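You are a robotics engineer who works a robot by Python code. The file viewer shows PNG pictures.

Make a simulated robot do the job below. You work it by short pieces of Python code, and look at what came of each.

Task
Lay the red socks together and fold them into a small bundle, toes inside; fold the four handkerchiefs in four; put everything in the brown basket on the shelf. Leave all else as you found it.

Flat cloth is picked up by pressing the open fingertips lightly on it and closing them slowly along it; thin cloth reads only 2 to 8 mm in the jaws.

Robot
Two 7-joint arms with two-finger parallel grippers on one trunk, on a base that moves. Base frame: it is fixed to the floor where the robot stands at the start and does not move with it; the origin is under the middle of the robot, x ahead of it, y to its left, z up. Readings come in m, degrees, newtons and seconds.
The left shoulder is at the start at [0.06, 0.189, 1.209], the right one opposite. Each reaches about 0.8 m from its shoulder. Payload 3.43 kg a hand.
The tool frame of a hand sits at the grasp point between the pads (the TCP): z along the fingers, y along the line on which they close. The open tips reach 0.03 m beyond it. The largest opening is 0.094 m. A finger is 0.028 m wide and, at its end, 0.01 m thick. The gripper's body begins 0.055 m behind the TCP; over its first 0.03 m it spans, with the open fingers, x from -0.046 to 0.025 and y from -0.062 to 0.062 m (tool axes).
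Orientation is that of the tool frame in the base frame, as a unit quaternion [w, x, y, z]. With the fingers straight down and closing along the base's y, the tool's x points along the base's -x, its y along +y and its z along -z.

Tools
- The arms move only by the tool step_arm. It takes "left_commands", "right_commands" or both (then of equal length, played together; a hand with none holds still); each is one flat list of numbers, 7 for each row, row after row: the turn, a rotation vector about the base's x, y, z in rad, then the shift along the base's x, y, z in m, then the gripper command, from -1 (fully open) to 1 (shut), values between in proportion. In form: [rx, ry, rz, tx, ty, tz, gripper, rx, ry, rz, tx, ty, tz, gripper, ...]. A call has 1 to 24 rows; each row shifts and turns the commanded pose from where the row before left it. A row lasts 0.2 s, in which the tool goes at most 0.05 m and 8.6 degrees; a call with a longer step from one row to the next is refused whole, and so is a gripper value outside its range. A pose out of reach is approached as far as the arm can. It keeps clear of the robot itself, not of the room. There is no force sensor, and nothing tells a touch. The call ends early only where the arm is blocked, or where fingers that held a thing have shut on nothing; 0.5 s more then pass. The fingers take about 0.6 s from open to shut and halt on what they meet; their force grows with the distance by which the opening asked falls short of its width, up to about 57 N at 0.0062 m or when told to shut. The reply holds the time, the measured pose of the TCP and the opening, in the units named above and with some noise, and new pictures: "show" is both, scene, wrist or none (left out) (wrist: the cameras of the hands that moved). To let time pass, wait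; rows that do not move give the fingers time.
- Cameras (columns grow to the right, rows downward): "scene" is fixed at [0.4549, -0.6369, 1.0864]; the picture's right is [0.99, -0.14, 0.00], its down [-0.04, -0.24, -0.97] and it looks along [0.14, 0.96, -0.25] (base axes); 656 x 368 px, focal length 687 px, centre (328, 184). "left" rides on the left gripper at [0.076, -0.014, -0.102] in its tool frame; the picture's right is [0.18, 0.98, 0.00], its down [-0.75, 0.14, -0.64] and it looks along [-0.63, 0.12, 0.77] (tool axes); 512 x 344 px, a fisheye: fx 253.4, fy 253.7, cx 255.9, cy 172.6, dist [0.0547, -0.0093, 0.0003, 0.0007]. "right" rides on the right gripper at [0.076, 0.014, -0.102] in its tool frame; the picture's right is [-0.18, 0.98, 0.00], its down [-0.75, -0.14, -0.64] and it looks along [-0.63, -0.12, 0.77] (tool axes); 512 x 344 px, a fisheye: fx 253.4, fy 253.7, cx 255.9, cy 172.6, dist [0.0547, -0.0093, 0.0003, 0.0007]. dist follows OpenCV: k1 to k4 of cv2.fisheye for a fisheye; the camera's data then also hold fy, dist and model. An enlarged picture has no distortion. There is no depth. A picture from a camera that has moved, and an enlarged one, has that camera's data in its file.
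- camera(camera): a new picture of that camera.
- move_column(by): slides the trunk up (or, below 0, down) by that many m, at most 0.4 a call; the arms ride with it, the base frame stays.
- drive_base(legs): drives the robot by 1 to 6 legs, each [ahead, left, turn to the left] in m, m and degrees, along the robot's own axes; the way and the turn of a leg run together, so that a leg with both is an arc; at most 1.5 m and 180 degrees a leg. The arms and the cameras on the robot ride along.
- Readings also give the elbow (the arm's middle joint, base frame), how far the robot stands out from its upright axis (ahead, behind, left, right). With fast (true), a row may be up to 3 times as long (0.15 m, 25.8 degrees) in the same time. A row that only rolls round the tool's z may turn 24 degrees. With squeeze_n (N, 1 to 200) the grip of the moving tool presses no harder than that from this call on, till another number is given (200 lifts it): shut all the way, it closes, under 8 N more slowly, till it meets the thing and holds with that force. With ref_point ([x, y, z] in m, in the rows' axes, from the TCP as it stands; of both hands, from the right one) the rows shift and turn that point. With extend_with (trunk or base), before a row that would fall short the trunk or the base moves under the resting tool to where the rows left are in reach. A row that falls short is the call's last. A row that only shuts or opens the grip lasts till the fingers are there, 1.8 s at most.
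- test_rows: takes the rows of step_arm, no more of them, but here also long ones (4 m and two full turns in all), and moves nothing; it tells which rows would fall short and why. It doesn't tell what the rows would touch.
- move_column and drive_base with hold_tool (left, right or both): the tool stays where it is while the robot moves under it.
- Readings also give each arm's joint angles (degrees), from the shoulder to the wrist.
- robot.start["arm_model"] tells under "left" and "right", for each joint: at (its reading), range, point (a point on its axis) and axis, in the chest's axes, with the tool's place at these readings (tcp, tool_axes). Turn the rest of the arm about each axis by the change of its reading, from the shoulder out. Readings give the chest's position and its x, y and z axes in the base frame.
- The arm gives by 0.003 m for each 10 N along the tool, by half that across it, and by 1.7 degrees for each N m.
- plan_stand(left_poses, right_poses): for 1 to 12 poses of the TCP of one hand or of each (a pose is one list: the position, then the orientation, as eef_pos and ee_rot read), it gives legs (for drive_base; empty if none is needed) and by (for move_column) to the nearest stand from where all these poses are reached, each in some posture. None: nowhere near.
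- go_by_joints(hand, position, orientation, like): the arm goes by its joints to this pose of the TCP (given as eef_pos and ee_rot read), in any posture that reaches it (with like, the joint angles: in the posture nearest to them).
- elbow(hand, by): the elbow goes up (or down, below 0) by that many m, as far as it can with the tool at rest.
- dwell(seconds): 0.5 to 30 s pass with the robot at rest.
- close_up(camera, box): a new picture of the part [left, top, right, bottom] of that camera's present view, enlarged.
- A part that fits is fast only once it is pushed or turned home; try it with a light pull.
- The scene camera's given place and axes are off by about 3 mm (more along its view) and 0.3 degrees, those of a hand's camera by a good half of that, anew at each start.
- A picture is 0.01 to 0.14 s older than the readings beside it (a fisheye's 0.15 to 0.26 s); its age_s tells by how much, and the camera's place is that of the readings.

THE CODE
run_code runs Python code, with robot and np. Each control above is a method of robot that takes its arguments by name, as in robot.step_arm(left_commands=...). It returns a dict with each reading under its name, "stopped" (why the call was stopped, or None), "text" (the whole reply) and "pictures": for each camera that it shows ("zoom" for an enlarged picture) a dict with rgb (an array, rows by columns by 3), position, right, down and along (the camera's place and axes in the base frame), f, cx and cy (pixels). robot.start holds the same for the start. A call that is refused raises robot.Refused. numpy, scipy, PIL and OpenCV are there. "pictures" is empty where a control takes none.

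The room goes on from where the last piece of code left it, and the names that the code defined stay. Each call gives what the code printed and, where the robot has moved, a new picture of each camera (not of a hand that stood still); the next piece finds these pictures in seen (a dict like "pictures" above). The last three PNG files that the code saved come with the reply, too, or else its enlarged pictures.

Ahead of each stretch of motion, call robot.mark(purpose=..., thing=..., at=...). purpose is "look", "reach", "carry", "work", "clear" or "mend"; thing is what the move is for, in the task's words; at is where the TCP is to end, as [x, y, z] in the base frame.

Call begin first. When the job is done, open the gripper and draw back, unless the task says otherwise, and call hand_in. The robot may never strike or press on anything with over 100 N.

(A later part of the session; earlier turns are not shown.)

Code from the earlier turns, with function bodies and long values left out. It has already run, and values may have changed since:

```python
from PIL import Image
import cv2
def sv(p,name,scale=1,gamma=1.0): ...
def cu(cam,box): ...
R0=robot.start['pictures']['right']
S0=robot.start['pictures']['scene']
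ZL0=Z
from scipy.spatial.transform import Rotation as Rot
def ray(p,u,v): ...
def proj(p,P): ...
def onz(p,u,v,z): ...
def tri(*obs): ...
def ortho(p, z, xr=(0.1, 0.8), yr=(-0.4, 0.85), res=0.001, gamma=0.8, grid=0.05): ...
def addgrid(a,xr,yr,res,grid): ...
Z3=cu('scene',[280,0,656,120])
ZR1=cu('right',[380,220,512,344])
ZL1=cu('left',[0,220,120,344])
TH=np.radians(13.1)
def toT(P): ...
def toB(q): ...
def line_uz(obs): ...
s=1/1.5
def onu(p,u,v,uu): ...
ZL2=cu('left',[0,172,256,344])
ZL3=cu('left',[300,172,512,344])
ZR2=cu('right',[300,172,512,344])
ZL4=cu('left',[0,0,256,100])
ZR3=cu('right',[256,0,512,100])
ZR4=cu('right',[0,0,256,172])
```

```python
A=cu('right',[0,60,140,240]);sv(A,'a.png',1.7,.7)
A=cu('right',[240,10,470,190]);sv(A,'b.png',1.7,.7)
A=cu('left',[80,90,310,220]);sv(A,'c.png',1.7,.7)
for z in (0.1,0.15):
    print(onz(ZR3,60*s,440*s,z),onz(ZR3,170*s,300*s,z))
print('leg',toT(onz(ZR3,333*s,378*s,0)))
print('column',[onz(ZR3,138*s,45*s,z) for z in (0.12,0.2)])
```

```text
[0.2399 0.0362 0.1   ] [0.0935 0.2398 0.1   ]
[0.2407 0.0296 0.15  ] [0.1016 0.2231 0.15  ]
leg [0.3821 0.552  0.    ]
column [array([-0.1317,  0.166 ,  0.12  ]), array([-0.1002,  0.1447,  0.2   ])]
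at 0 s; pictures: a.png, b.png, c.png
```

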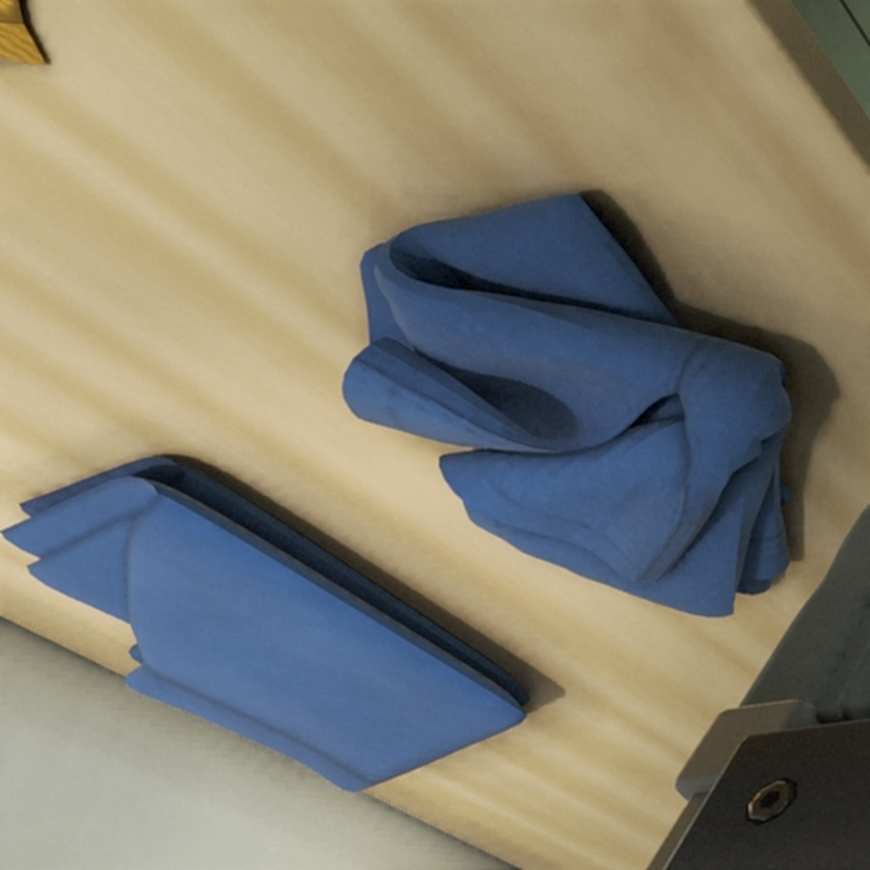

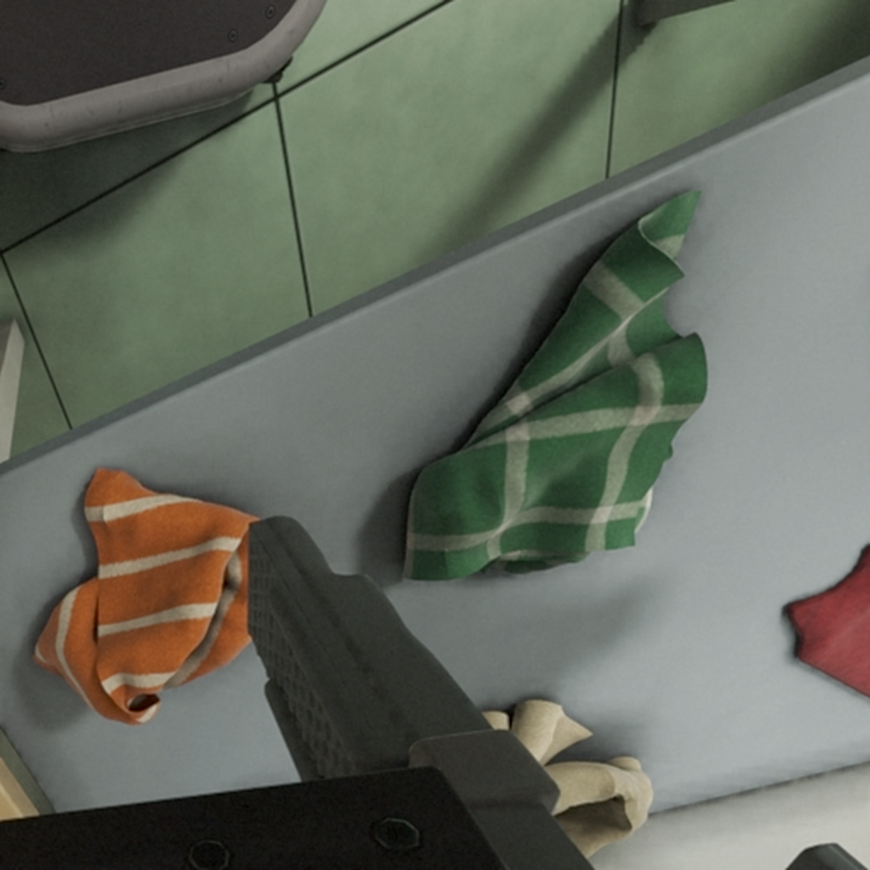

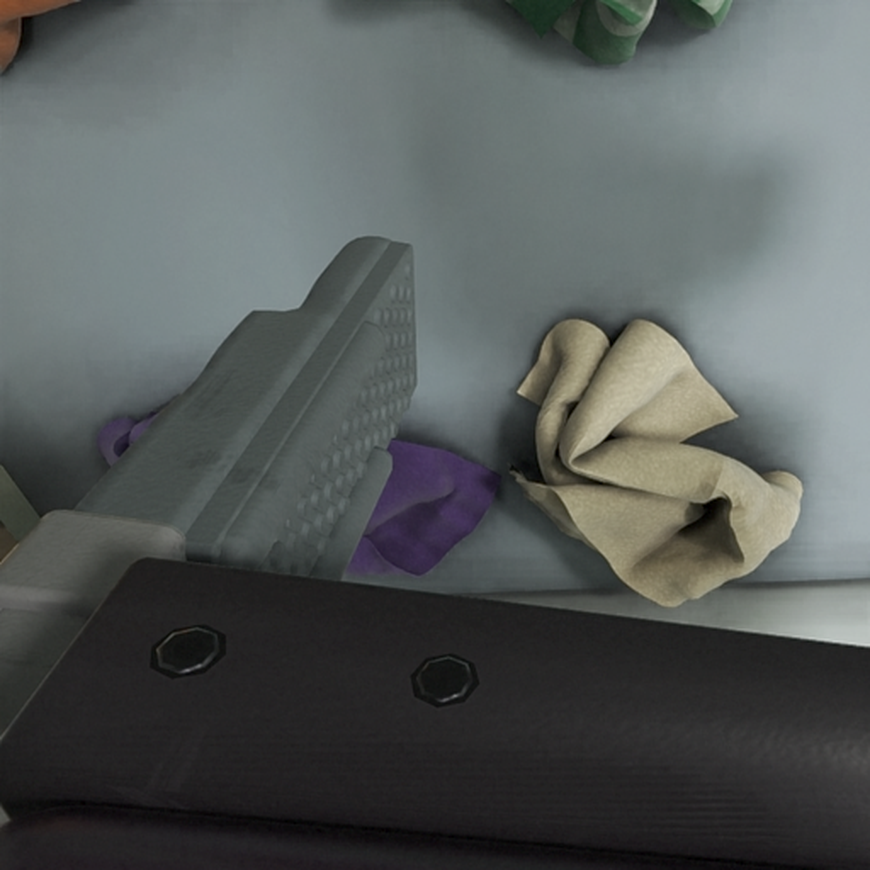

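```python
RT=Rot.from_rotvec([0,0,TH])
R0m=Rot.from_matrix(np.array([[-1,0,0],[0,1,0],[0,0,-1.]]))
def ori(yaw=0,tilt=0,az=0):
    # table-frame orientation: fingers down, closing along v; yaw about vertical; then fingers tilted toward azimuth az
    a=np.radians(az);ax=np.array([np.sin(a),-np.cos(a),0])
    return Rot.from_rotvec(ax*np.radians(tilt))*Rot.from_rotvec([0,0,np.radians(yaw)])*R0m
def q2r(q):return Rot.from_quat([q[1],q[2],q[3],q[0]])
def r2q(r):q=r.as_quat();return [float(q[3]),float(q[0]),float(q[1]),float(q[2])]
ST={}
last=robot.start
def meas(h,r=None):
    r=r or last
    return toT(np.array(r[h+'_eef_pos'])),RT.inv()*q2r(r[h+'_ee_rot'])
def sync(r,hands=('left','right')):
    global last;last=r
    for h in hands:
        p,R=meas(h,r);ST[h]=[p,R,ST[h][2] if h in ST else -1.]
sync(robot.start)
def G(w): return float(np.clip(1-2*w/0.094,-1,1))
def show(r=None):
    r=r or last
    for h in('left','right'):
        p,R=meas(h,r);e=(R*ST[h][1].inv()).magnitude()
        print(h,'T',p,'err',((p-ST[h][0])*1000).round(1),'rot err %.1f'%np.degrees(e),'gap',r[h+'_finger_gap'],'J',r[h+'_joint angles'],'elb',toT(r[h+'_elbow']).round(3))
    print('t',r['time_s'],'stopped',r['stopped'],'chest',toT(r['chest position']))
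def mark(purpose,thing,at): robot.mark(purpose=purpose,thing=thing,at=[float(x) for x in toB(np.asarray(at,float))])
tgt=toB([0.06,0.33,0])[:2]-np.array([-0.0024,-0.0012]);a=-np.radians(6.6)
leg=[float(np.cos(a)*tgt[0]-np.sin(a)*tgt[1]),float(np.sin(a)*tgt[0]+np.cos(a)*tgt[1]),13.0]
print(leg)
mark('reach','red socks',[0.55,0.51,1.0])
r=robot.drive_base(legs=[leg]);sync(r);print(r['text']);show()
print(toT(list(r['robot x, y, heading'][:2])+[0]))
```

```text
[0.024779270015218426, 0.3355871033568859, 13.0]
time_s: 2.7
left_eef_pos: [0.423, 0.6214, 1.0042]
left_ee_rot: [0.003, -0.111, 0.994, 0.0]
left_finger_gap: 0.094
left_joint angles: [-1.5, 34.3, 18.7, 90.8, -0.2, 35.7, 1.4]
left_elbow: [0.236, 0.5821, 1.4078]
right_eef_pos: [0.3379, 0.3046, 1.0072]
right_ee_rot: [0.001, -0.112, 0.994, 0.0]
right_finger_gap: 0.094
right_joint angles: [-15.9, 14.8, 25.7, 122.5, -0.2, 16.8, 16.2]
right_elbow: [0.2372, 0.2492, 1.4609]
trunk travel left (down, up): [-0.781, 0.209]
robot x, y, heading: [-0.0116, 0.3371, 13.0]
stands out: [0.53, 0.24, 0.26, 0.27]
chest position: [-0.0108, 0.339, 1.2091]
chest axes: [[0.9746, 0.224, -0.0016], [-0.224, 0.9746, -0.001], [0.0014, 0.0013, 1.0]]
left T [0.5528 0.5094 1.0042] err [0. 0. 0.] rot err 0.0 gap 0.094 J [-1.5, 34.3, 18.7, 90.8, -0.2, 35.7, 1.4] elb [0.362 0.513 1.408]
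right T [0.3981 0.2201 1.0072] err [0. 0. 0.] rot err 0.0 gap 0.094 J [-15.9, 14.8, 25.7, 122.5, -0.2, 16.8, 16.2] elb [0.288 0.189 1.461]
t 2.7 stopped None chest [0.0663 0.3326 1.2091]
[0.0651 0.331  0.    ]
at 3 s; pictures: scene, right, left
```

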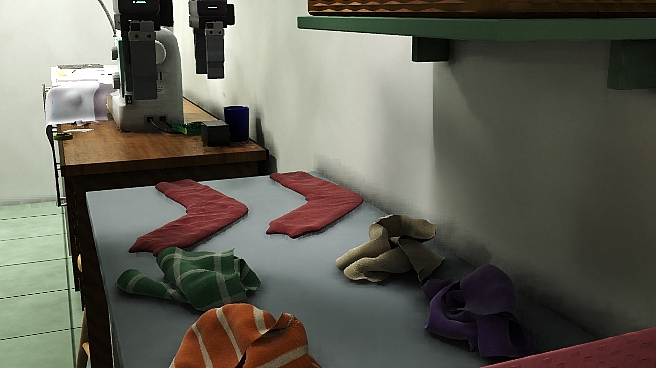

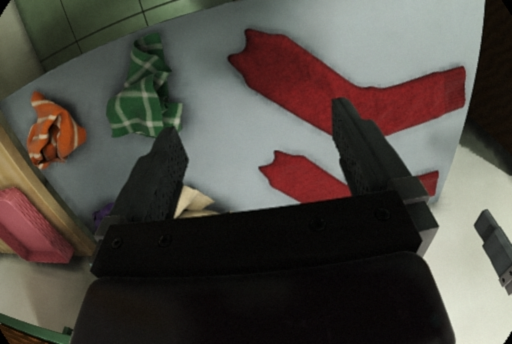

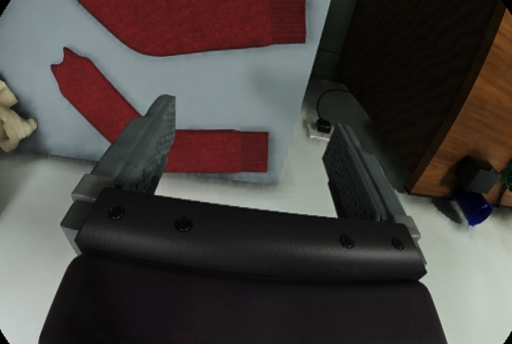

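```python
def T(p):
    if p.get('inT'): return p
    q=dict(p)
    for k in('position','right','down','along'):q[k]=toT(np.array(p[k]))
    q['inT']=True;return q
def cuT(cam,box):return T(cu(cam,box))
def cam(c):return T(robot.camera(camera=c)['pictures'][c])
L1=T(seen['left']);R1=T(seen['right'])
ZL=cuT('left',[30,0,330,200]);ZR=cuT('right',[200,0,490,210])
xr=(0.28,0.84);yr=(0.1,0.68)
sv(ortho(ZL,.762,xr,yr,0.0006),'a.png');sv(ortho(ZR,.762,xr,yr,0.0006),'b.png')
ZS=cuT('scene',[110,150,380,302])
sv(ortho(ZS,.762,xr,yr,0.0006),'c.png')
```

```text
at 3 s; pictures: a.png, b.png, c.png
```

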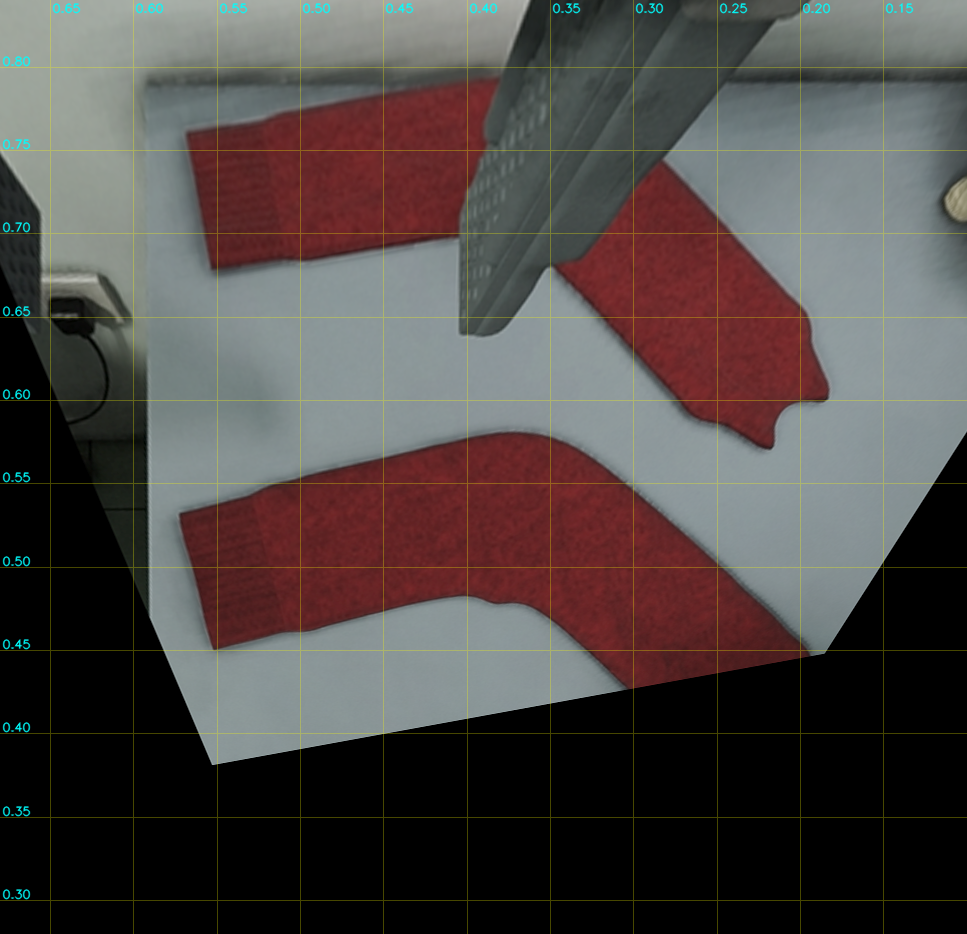

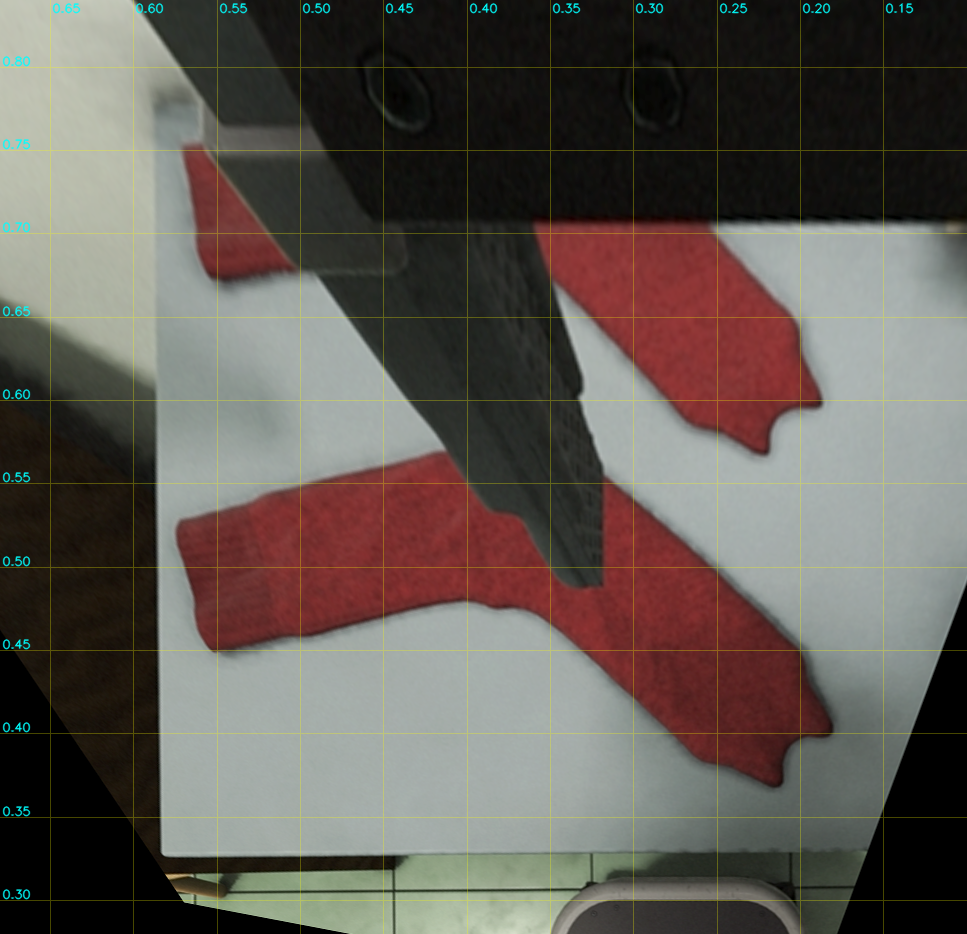

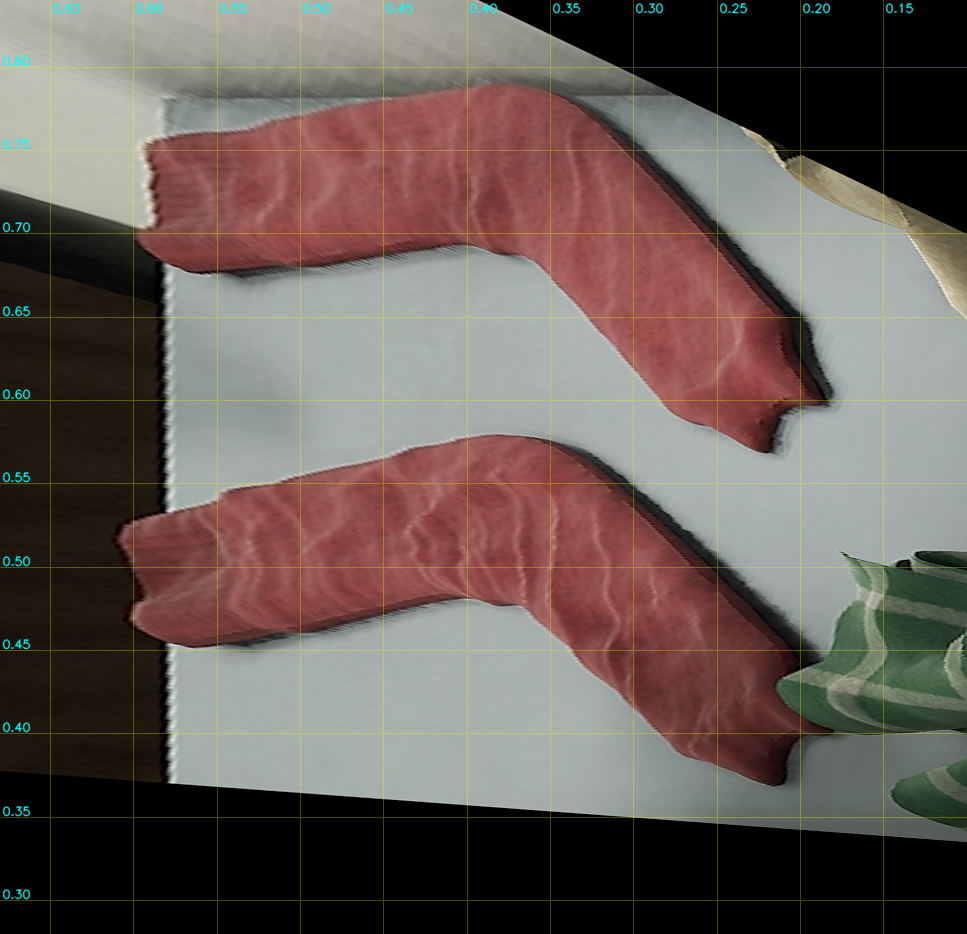

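```python
from scipy.interpolate import PchipInterpolator, CubicSpline
from scipy.spatial.transform import Slerp
ZT=0.759
def plan(paths,v=0.04,w=7.0,n=None,ease=True,smooth=True):
    # paths: {hand:[(p,R,g),...]} waypoints (None = keep); same count per hand
    K=len(next(iter(paths.values())));W_={}
    for h,wp in paths.items():
        cur=[ST[h][0].copy(),ST[h][1],ST[h][2]];L=[cur]
        for x in wp:
            x=list(x)+[None]*(3-len(x))
            cur=[np.array(x[0],float) if x[0] is not None else cur[0],x[1] if x[1] is not None else cur[1],x[2] if x[2] is not None else cur[2]];L.append(cur)
        W_[h]=L
    vs=np.broadcast_to(v,K)
    if n is None:
        d=[max(max(np.linalg.norm(L[k+1][0]-L[k][0])/vs[k],np.degrees((L[k+1][1]*L[k][1].inv()).magnitude())/w,abs(L[k+1][2]-L[k][2])/0.7,0.05) for L in W_.values()) for k in range(K)]
    else: d=list(np.broadcast_to(n,K))
    t=np.r_[0,np.cumsum(d)];N=int(np.ceil(t[-1]-1e-6))+(1 if ease and n is None else 0)
    while True:
        if ease and N>=3:
            wts=np.ones(N);wts[0]=.55;wts[-1]=.45
        else: wts=np.ones(N)
        ts=np.clip(np.cumsum(wts)/wts.sum()*t[-1],0,t[-1]);out={};ok=True
        for h,L in W_.items():
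            P=np.array([x[0] for x in L])
            Ps=PchipInterpolator(t,P)(ts) if (smooth and K>1) else np.stack([np.interp(ts,t,P[:,i]) for i in range(3)],1)
            Rs=Slerp(t,Rot.concatenate([x[1] for x in L]))(ts);gs=np.interp(ts,t,[x[2] for x in L])
            rows=[];p,R=L[0][0],L[0][1]
            for i in range(N):
                dp=toB(Ps[i]-p);rv=toB((Rs[i]*R.inv()).as_rotvec())
                if np.linalg.norm(dp)>0.0495 or np.degrees(np.linalg.norm(rv))>8.5: ok=False
                rows.append([*rv,*dp,float(np.clip(gs[i],-1,1))]);p,R=Ps[i],Rs[i]
            out[h]=(np.array(rows),Ps,Rs,gs)
        if ok: return out
        N+=1
def test(left=None,right=None,**kw):
    paths={h:x for h,x in(('left',left),('right',right)) if x}
    out=plan(paths,**kw);N=len(next(iter(out.values()))[0]);a={}
    for h,(rows,Ps,Rs,gs) in out.items():
        idx=np.unique(np.linspace(0,N-1,min(N,24)).round().astype(int)) if N>24 else range(N)
        p,R=ST[h][0],ST[h][1];rr=[]
        for i in idx:
            rr+= [*toB((Rs[i]*R.inv()).as_rotvec()),*toB(Ps[i]-p),float(np.clip(gs[i],-1,1))];p,R=Ps[i],Rs[i]
        a[h+'_commands']=[float(x) for x in rr]
    r=robot.test_rows(**a);print('N',N,r['text']);return r
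def go(left=None,right=None,sq=None,ext=None,quiet=False,**kw):
    global last
    paths={h:x for h,x in(('left',left),('right',right)) if x}
    out=plan(paths,**kw);N=len(next(iter(out.values()))[0]);nc=int(np.ceil(N/24));cuts=np.linspace(0,N,nc+1).round().astype(int)
    for i,j in zip(cuts[:-1],cuts[1:]):
        a={h+'_commands':[float(x) for x in o[0][i:j].ravel()] for h,o in out.items()}
        if sq: a['squeeze_n']=sq
        if ext: a['extend_with']=ext
        r=robot.step_arm(**a);last=r
        for h,o in out.items(): ST[h]=[o[1][j-1].copy(),o[2][j-1],float(o[3][j-1])]
        if r['stopped']:
            print('STOPPED',r['text'][:600]);show();sync(r,tuple(out));raise RuntimeError('stopped')
    if not quiet: show()
    return r
def tipP(tip,R):
    # TCP position for fingertip-centre at tip
    return np.array(tip,float)-R.apply([0,0,0.03])
RL=ori(10,15,10);RR=ori(-45)
gL=np.array([0.724,0.521]);gR=np.array([0.621,0.238])
test(left=[(tipP([*gL,ZT+0.04],RL),RL,G(.04)),(tipP([*gL,ZT+0.005],RL),)],right=[(tipP([*gR,ZT+0.04],RR),RR,G(.04)),(tipP([*gR,ZT+0.005],RR),)])
```

```text
N 10 every row is in reach
at 3 s; pictures: scene
```

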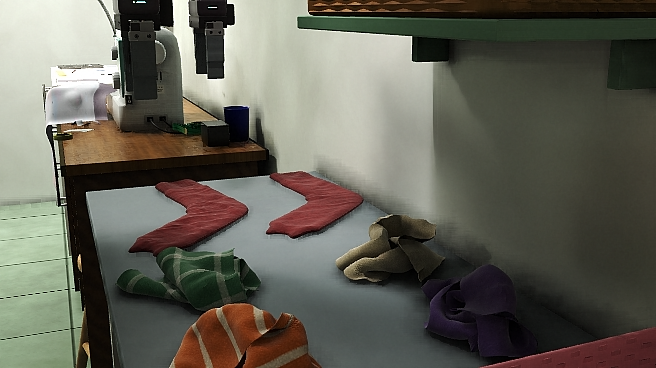

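```python
mark('reach','far red sock',tipP([*gL,ZT+0.005],RL))
go(left=[(tipP([*gL,ZT+0.035],RL),RL,G(.04))],right=[(tipP([*gR,ZT+0.035],RR),RR,G(.04))])
ZS=cuT('scene',[240,120,400,250]);sv(ZS,'a.png',1.5,.8)
```

```text
left T [0.7161 0.519  0.8234] err [-0.3 -0.6  0.4] rot err 0.3 gap 0.04 J [-1.0, 85.0, 6.8, 41.5, -5.5, 32.2, 15.4] elb [0.441 0.513 1.184]
right T [0.6203 0.2369 0.824 ] err [-0.7 -1.1 -0. ] rot err 0.3 gap 0.04 J [-11.0, 74.6, 11.2, 57.9, -0.3, 36.1, 56.0] elb [0.432 0.201 1.229]
t 5.5 stopped None chest [0.0682 0.332  1.209 ]
at 6 s; pictures: scene, right, left, a.png
```

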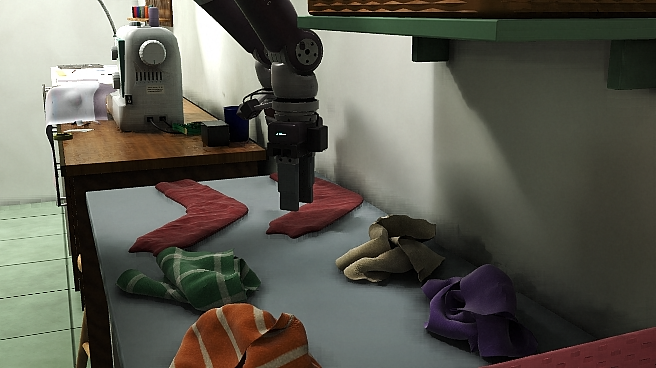

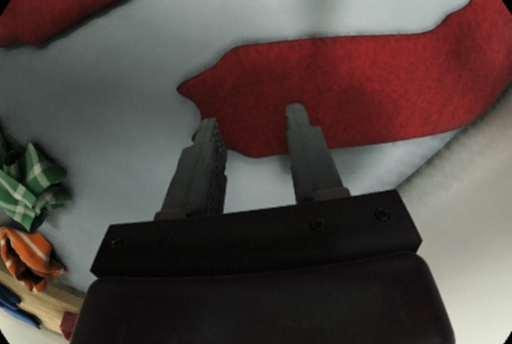

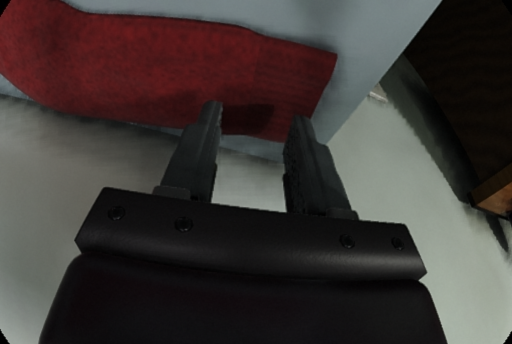

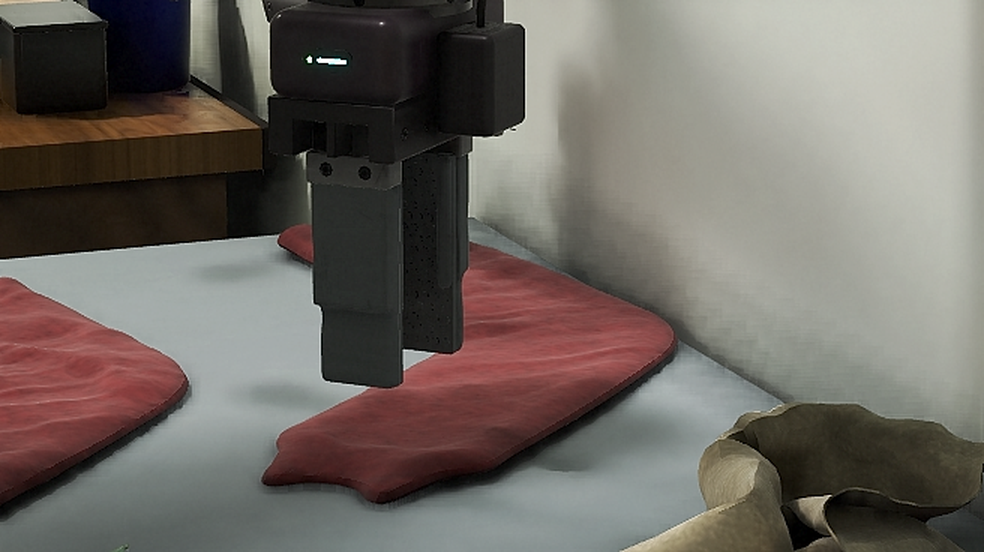

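```python
def tips(h,r=None,pose=None,gap=None):
    r=r or last
    p,R=pose or meas(h,r);g=r[h+'_finger_gap'] if gap is None else gap
    out=[]
    for sg in(-1,1):
        out.append(np.array([p+R.apply([x,sg*(g/2+y),0.03]) for x,y in((-.014,0),(.014,0),(.014,.01),(-.014,.01))]))
    return out
def draw(p,polys=(),pts=(),scale=1.5,gamma=.8,name=None):
    a=(255*(p['rgb']/255.)**gamma).astype(np.uint8);a=cv2.resize(a,None,fx=scale,fy=scale,interpolation=cv2.INTER_CUBIC)
    for P in polys:
        uv=proj(p,P)*scale;cv2.polylines(a,[np.round(uv*16).astype(np.int32)],True,(0,255,255),1,cv2.LINE_AA,4)
    for P in pts:
        uv=proj(p,P)*scale;cv2.drawMarker(a,(int(uv[0]),int(uv[1])),(255,255,0),cv2.MARKER_CROSS,10,1)
    if name: Image.fromarray(a).save(name)
    return a
draw(ZS,tips('right'),name='a.png')
ZR2_=cuT('right',[150,20,350,190]);draw(ZR2_,tips('right'),name='b.png')
ZL2_=cuT('left',[170,10,370,180]);draw(ZL2_,tips('left'),name='c.png')
```

```text
at 6 s; pictures: a.png, b.png, c.png
```

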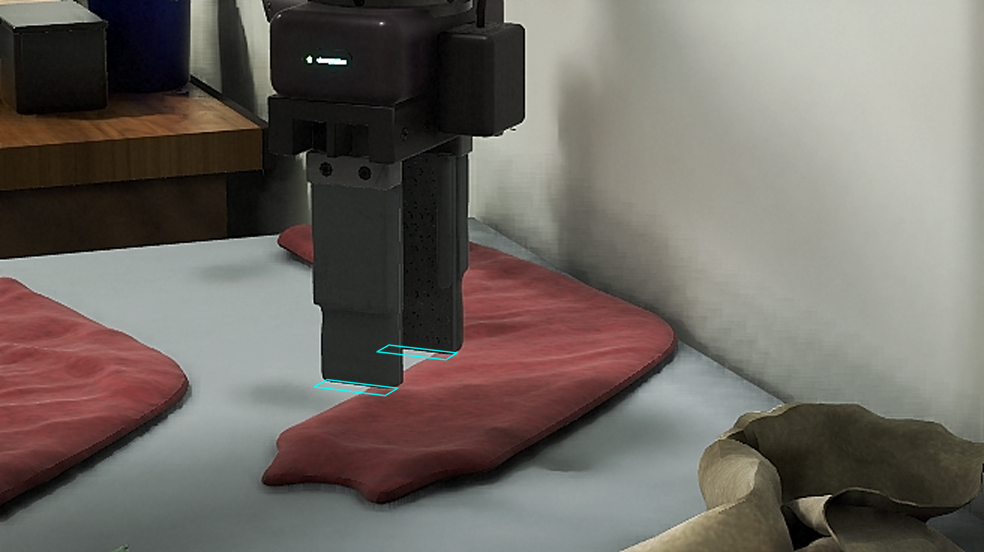

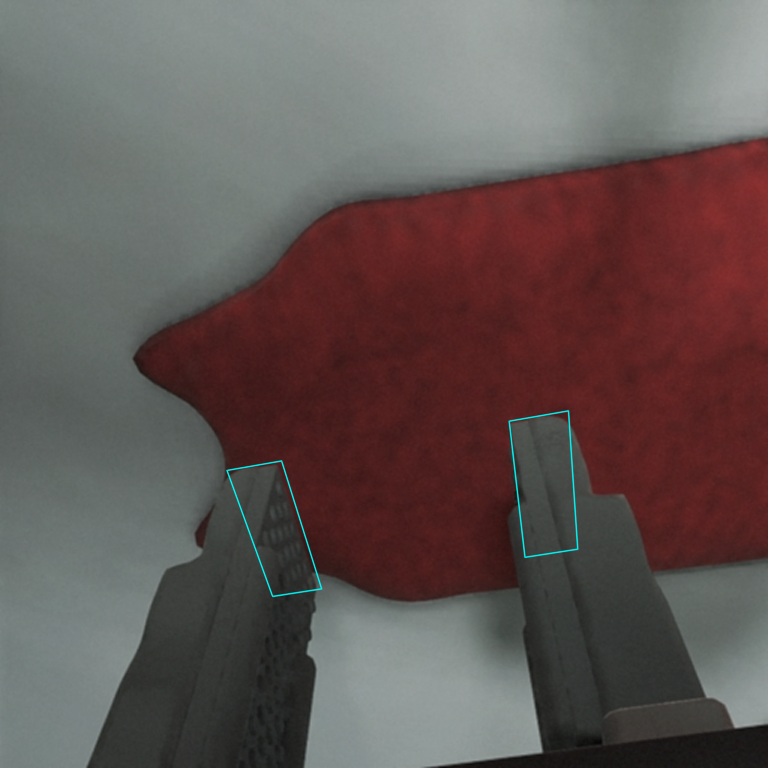

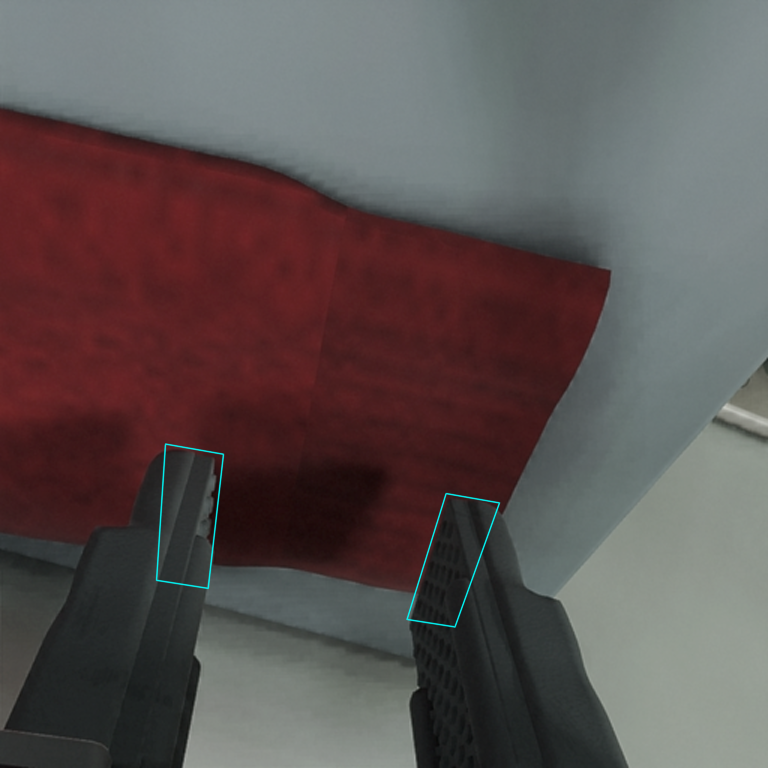

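```python
go(left=[(tipP([*gL,ZT+0.005],RL),)],right=[(tipP([*gR,ZT+0.002],RR),)],v=0.012)
ZS=cuT('scene',[250,160,380,250]);sv(ZS,'a.png',1.5,.8)
```

```text
left T [0.7164 0.519  0.7973] err [ 0.  -0.6  4.3] rot err 0.2 gap 0.04 J [-1.0, 92.6, 3.9, 35.0, -5.4, 33.9, 15.2] elb [0.438 0.514 1.15 ]
right T [0.6193 0.2374 0.7923] err [-1.7 -0.6  1.3] rot err 0.3 gap 0.04 J [-11.1, 80.9, 10.2, 52.8, -0.3, 35.8, 56.0] elb [0.433 0.202 1.197]
t 6.8 stopped None chest [0.0667 0.3319 1.2094]
at 7 s; pictures: scene, right, left, a.png
```

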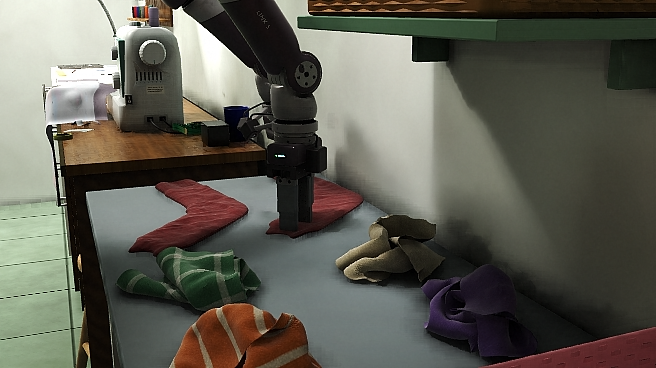

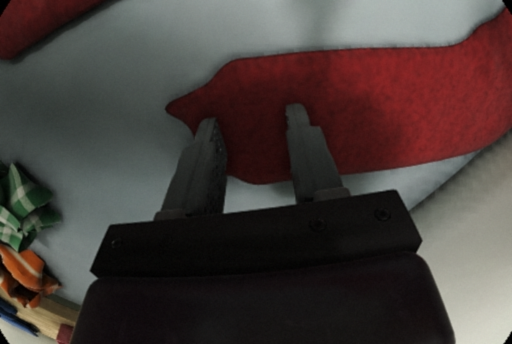

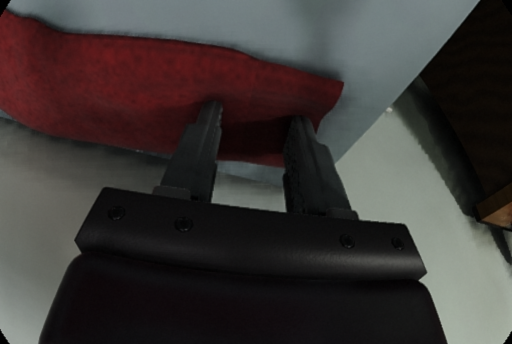

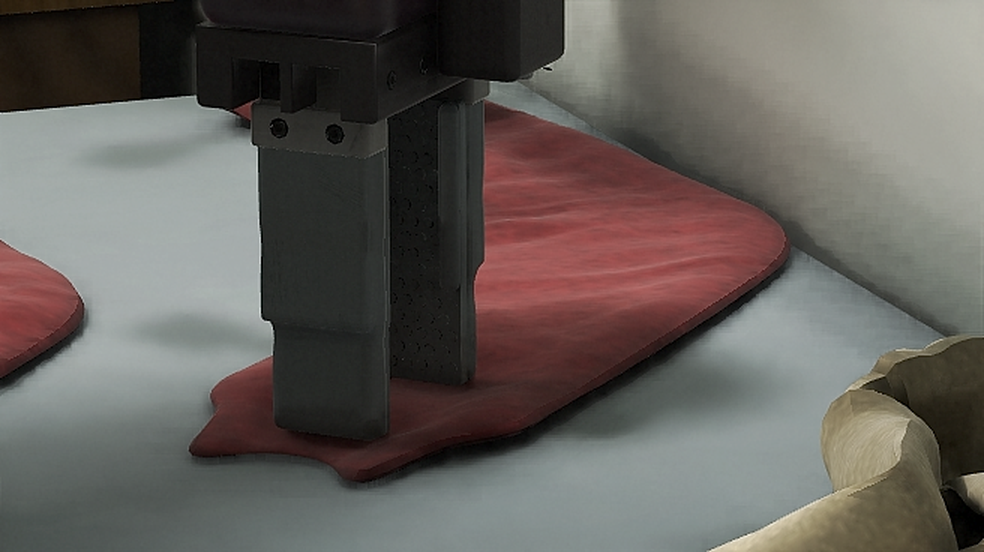

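```python
go(left=[(tipP([*gL,ZT+0.007],RL),None,G(.035)),(None,None,1),(None,None,1)],right=[(None,None,G(.035)),(None,None,1),(None,None,1)],n=[1,7,2],ease=False,sq=30)
ZS=cuT('scene',[250,160,380,250]);sv(ZS,'a.png',1.5,.8)
```

```text
left T [0.7164 0.518  0.7976] err [ 0.1 -1.7  2.6] rot err 0.2 gap 0.0032 J [-1.1, 92.0, 4.3, 35.6, -5.5, 33.3, 15.4] elb [0.438 0.513 1.152]
right T [0.6194 0.2373 0.7921] err [-1.6 -0.7  1.1] rot err 0.4 gap 0.0032 J [-11.1, 80.6, 10.4, 53.1, -0.3, 35.4, 56.1] elb [0.433 0.202 1.198]
t 24.5 stopped None chest [0.0671 0.3317 1.2091]
at 25 s; pictures: scene, right, left, a.png
```

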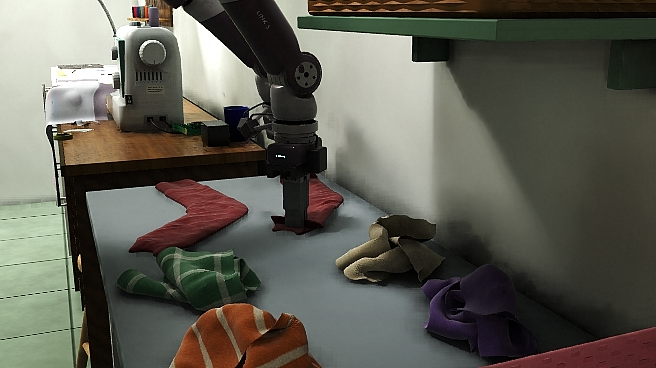

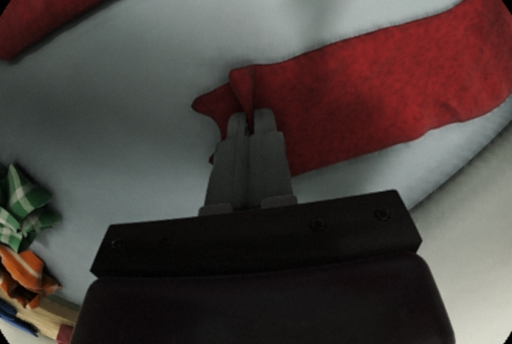

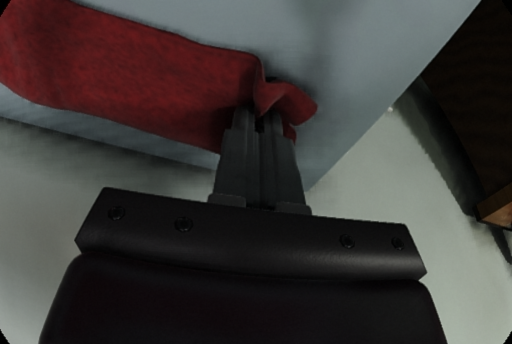

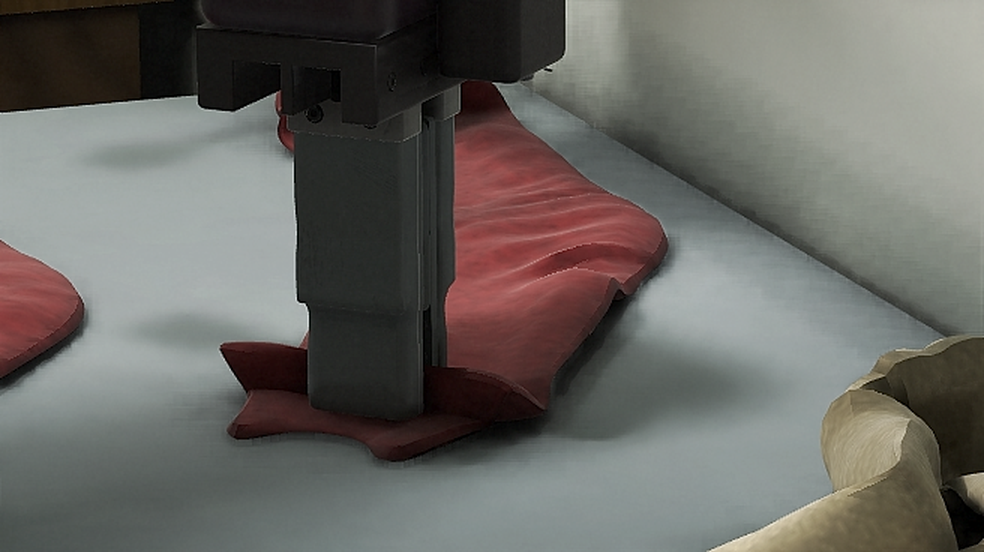

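```python
tL=np.array([0.5047,0.5058]);tR=np.array([0.430,0.248]);hd=np.array([0.96,-0.278])
RL2=ori(14);RR2=ori(-41)
mark('carry','far red sock',tipP([*tL,ZT+0.01],RL2))
go(left=[(tipP([0.705,0.502,ZT+0.06],RL),RL),(tipP([*(tL+0.07*hd),ZT+0.115],RL2),RL2)],right=[(tipP([0.615,0.246,ZT+0.06],RR),RR),(tipP([*(tR+0.07*hd),ZT+0.115],RR2),RR2)],v=0.025)
ZS=cuT('scene',[110,110,380,270]);sv(ZS,'a.png',1.5,.8)
```

```text
left T [0.5707 0.486  0.9044] err [-1.2 -0.3  0.4] rot err 0.2 gap 0.0032 J [-4.4, 49.2, 22.6, 78.8, -0.4, 29.2, 18.9] elb [0.407 0.498 1.33 ]
right T [0.4963 0.2279 0.9047] err [-0.9 -0.6  0.7] rot err 0.3 gap 0.0032 J [-13.2, 40.8, 26.6, 94.9, -0.4, 17.3, 54.5] elb [0.381 0.202 1.358]
t 26.8 stopped None chest [0.0672 0.3319 1.209 ]
at 27 s; pictures: scene, right, left, a.png
```

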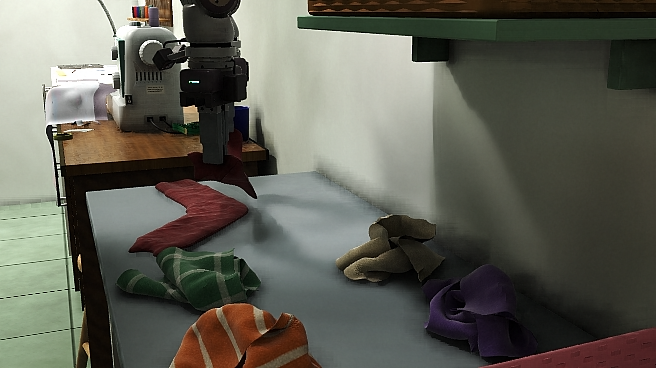

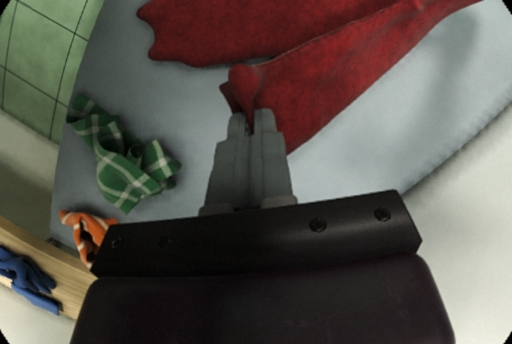

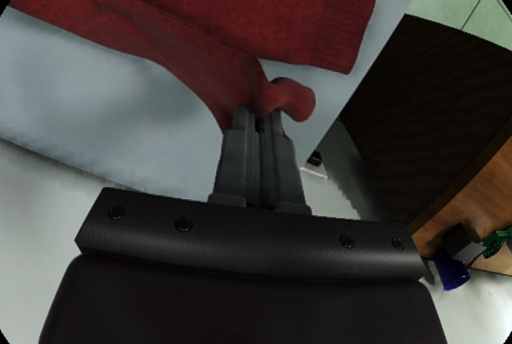

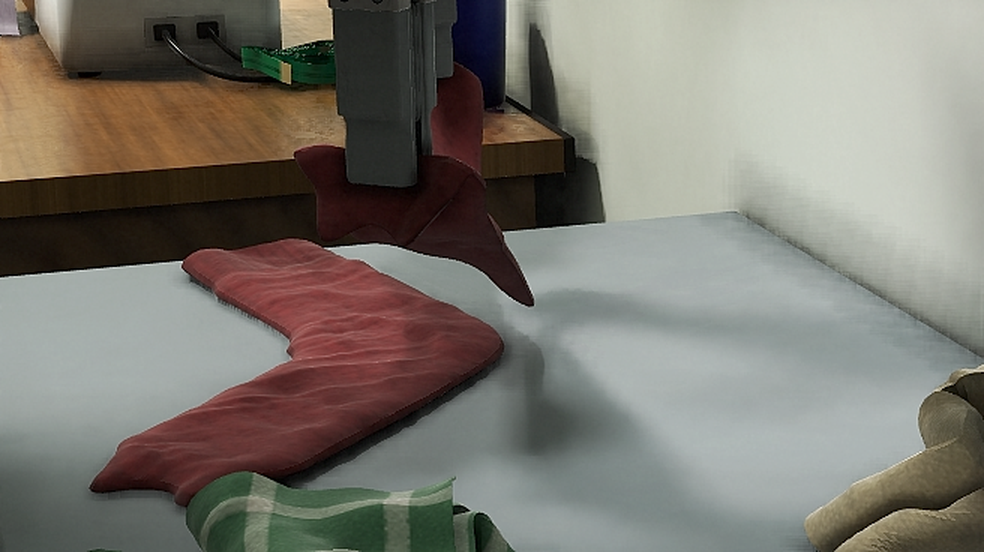

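```python
def onv(p,a,b,vv):
    o,d=ray(p,a,b);return o+d*(vv-o[1])/d[1]
def onU(p,a,b,uu):
    o,d=ray(p,a,b);return o+d*(uu-o[0])/d[0]
print(onv(ZS,531*s,306*s,0.35),onv(ZS,503*s,345*s,0.37),onv(ZS,316*s,238*s,0.21),onv(ZS,410*s,248*s,0.20))
A=cuT('right',[200,0,512,190]);sv(A,'a.png',1.5,.7)
B=cuT('left',[0,0,330,190]);sv(B,'b.png',1.5,.7)
```

```text
[0.5901 0.35   0.7809] [0.5808 0.37   0.7568] [0.4634 0.21   0.8582] [0.4994 0.2    0.8531]
at 27 s; pictures: a.png, b.png
```

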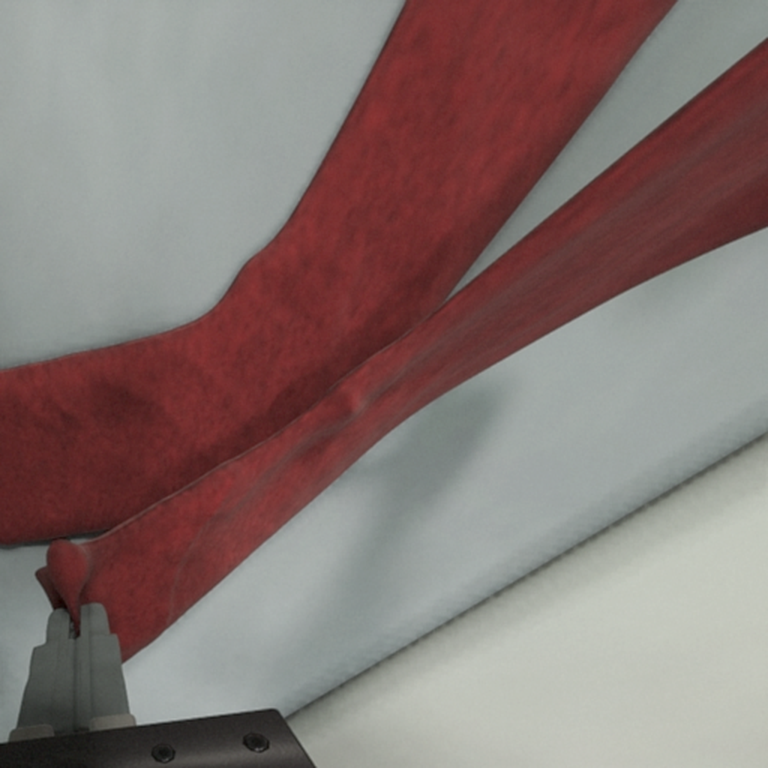

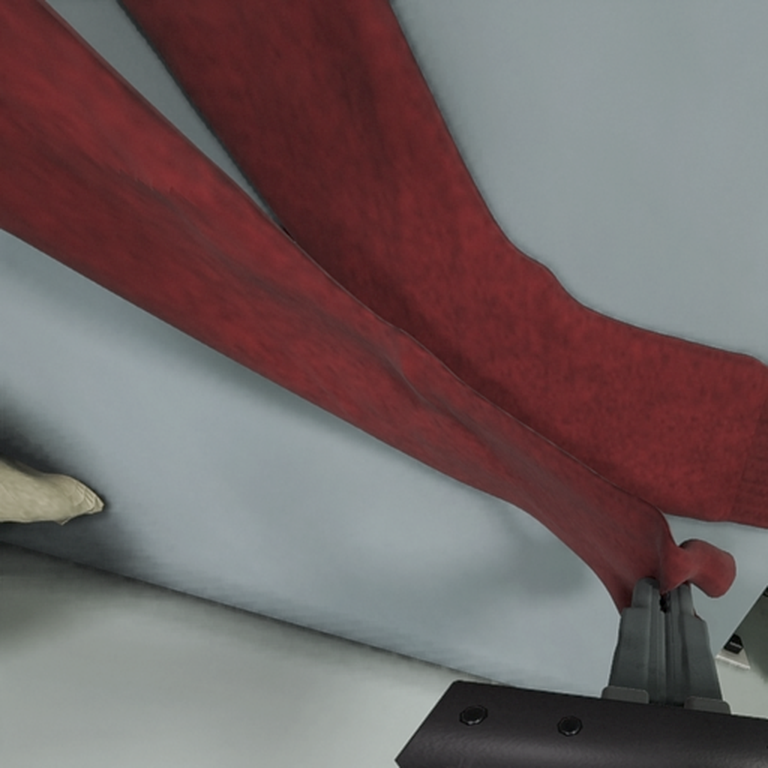

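```python
def wp(t,off,h,R):return (tipP([*(t+off*hd),ZT+h],R),R)
Ls=[];Rs_=[]
for off,h,tl in[(0.055,0.098,5),(0.026,0.075,14),(0.007,0.044,22),(0.0,0.016,25)]:
    Ls.append(wp(tL,off,h,ori(14,tl,104)));Rs_.append(wp(tR,off,h,ori(-41,tl,-131)))
go(left=Ls,right=Rs_,v=0.018)
ZS=cuT('scene',[100,140,300,270]);sv(ZS,'a.png',1.5,.8)
```

```text
left T [0.506  0.4923 0.8031] err [-1.8 -1.2  0.9] rot err 0.3 gap 0.0032 J [-15.6, 63.5, 29.8, 68.6, -37.9, 37.3, 64.2] elb [0.412 0.439 1.236]
right T [0.4369 0.2568 0.8024] err [-1.5 -0.8  0.2] rot err 0.1 gap 0.0032 J [-26.2, 65.8, 23.8, 75.0, -15.3, 39.5, 81.0] elb [0.397 0.276 1.241]
t 29.3 stopped None chest [0.0672 0.3318 1.2091]
at 29 s; pictures: scene, right, left, a.png
```

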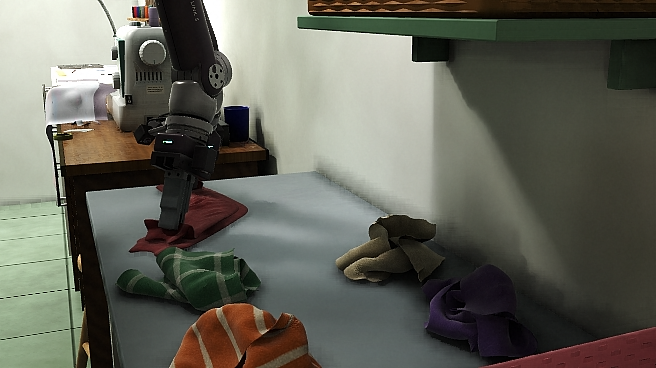

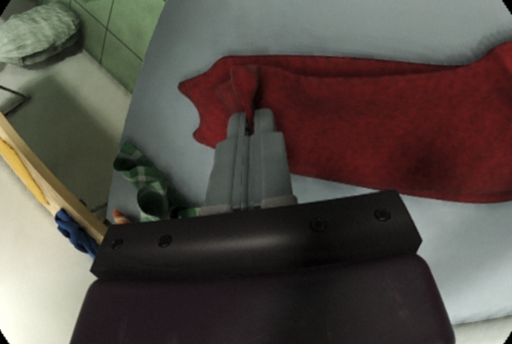

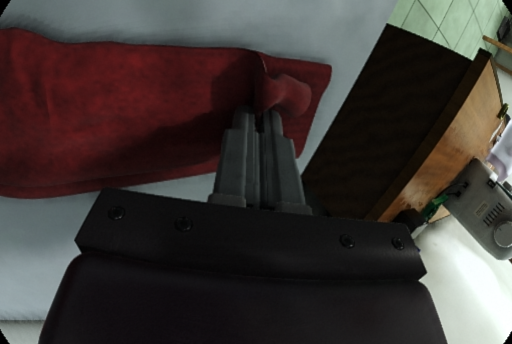

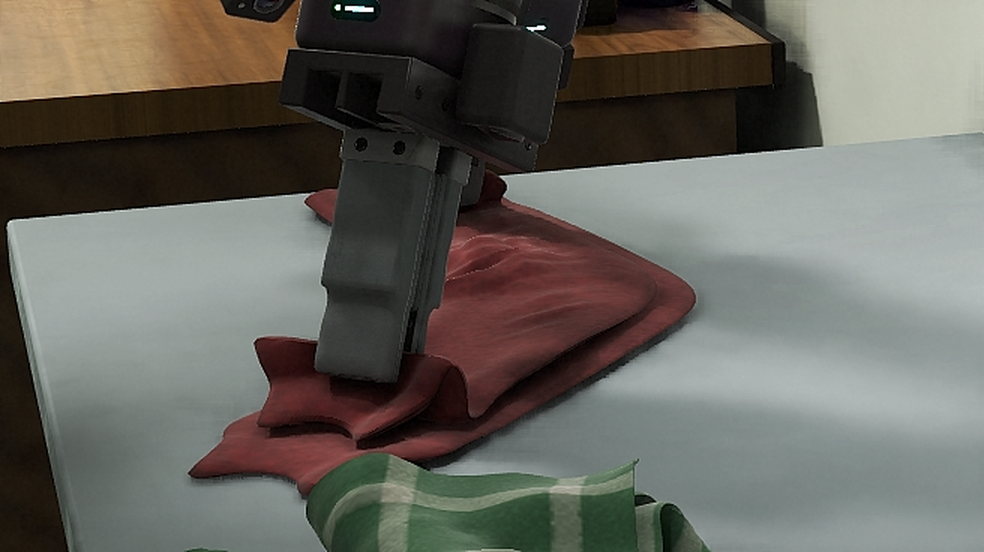

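```python
oL=np.array([np.cos(np.radians(104)),np.sin(np.radians(104))]);oR=np.array([np.cos(np.radians(-131)),np.sin(np.radians(-131))])
mark('clear','red socks',tipP([*(tL+0.02*oL),ZT+0.07],RL2))
go(left=[(tipP([*tL,ZT+0.008],RL2),RL2),(tipP([*(tL+0.018*oL),ZT+0.008],RL2),RL2,G(.04)),(tipP([*(tL+0.02*oL),ZT+0.07],RL2),RL2,G(.05))],
   right=[(tipP([*tR,ZT+0.007],RR2),RR2),(tipP([*(tR+0.018*oR),ZT+0.007],RR2),RR2,G(.04)),(tipP([*(tR+0.02*oR),ZT+0.07],RR2),RR2,G(.05))],n=[3.5,4,3])
ZS=cuT('scene',[100,140,300,270]);sv(ZS,'a.png',1.5,.8)
```

```text
left T [0.4988 0.5242 0.8598] err [-1.1 -1.   0.8] rot err 0.2 gap 0.0488 J [0.7, 48.5, 26.1, 93.3, -0.6, 12.0, 14.0] elb [0.406 0.523 1.323]
right T [0.4162 0.232  0.8596] err [-0.7 -0.9  0.6] rot err 0.3 gap 0.0488 J [-17.2, 41.4, 33.6, 104.8, -20.4, -0.1, 78.3] elb [0.38  0.221 1.336]
t 32.0 stopped None chest [0.0669 0.332  1.209 ]
at 32 s; pictures: scene, right, left, a.png
```

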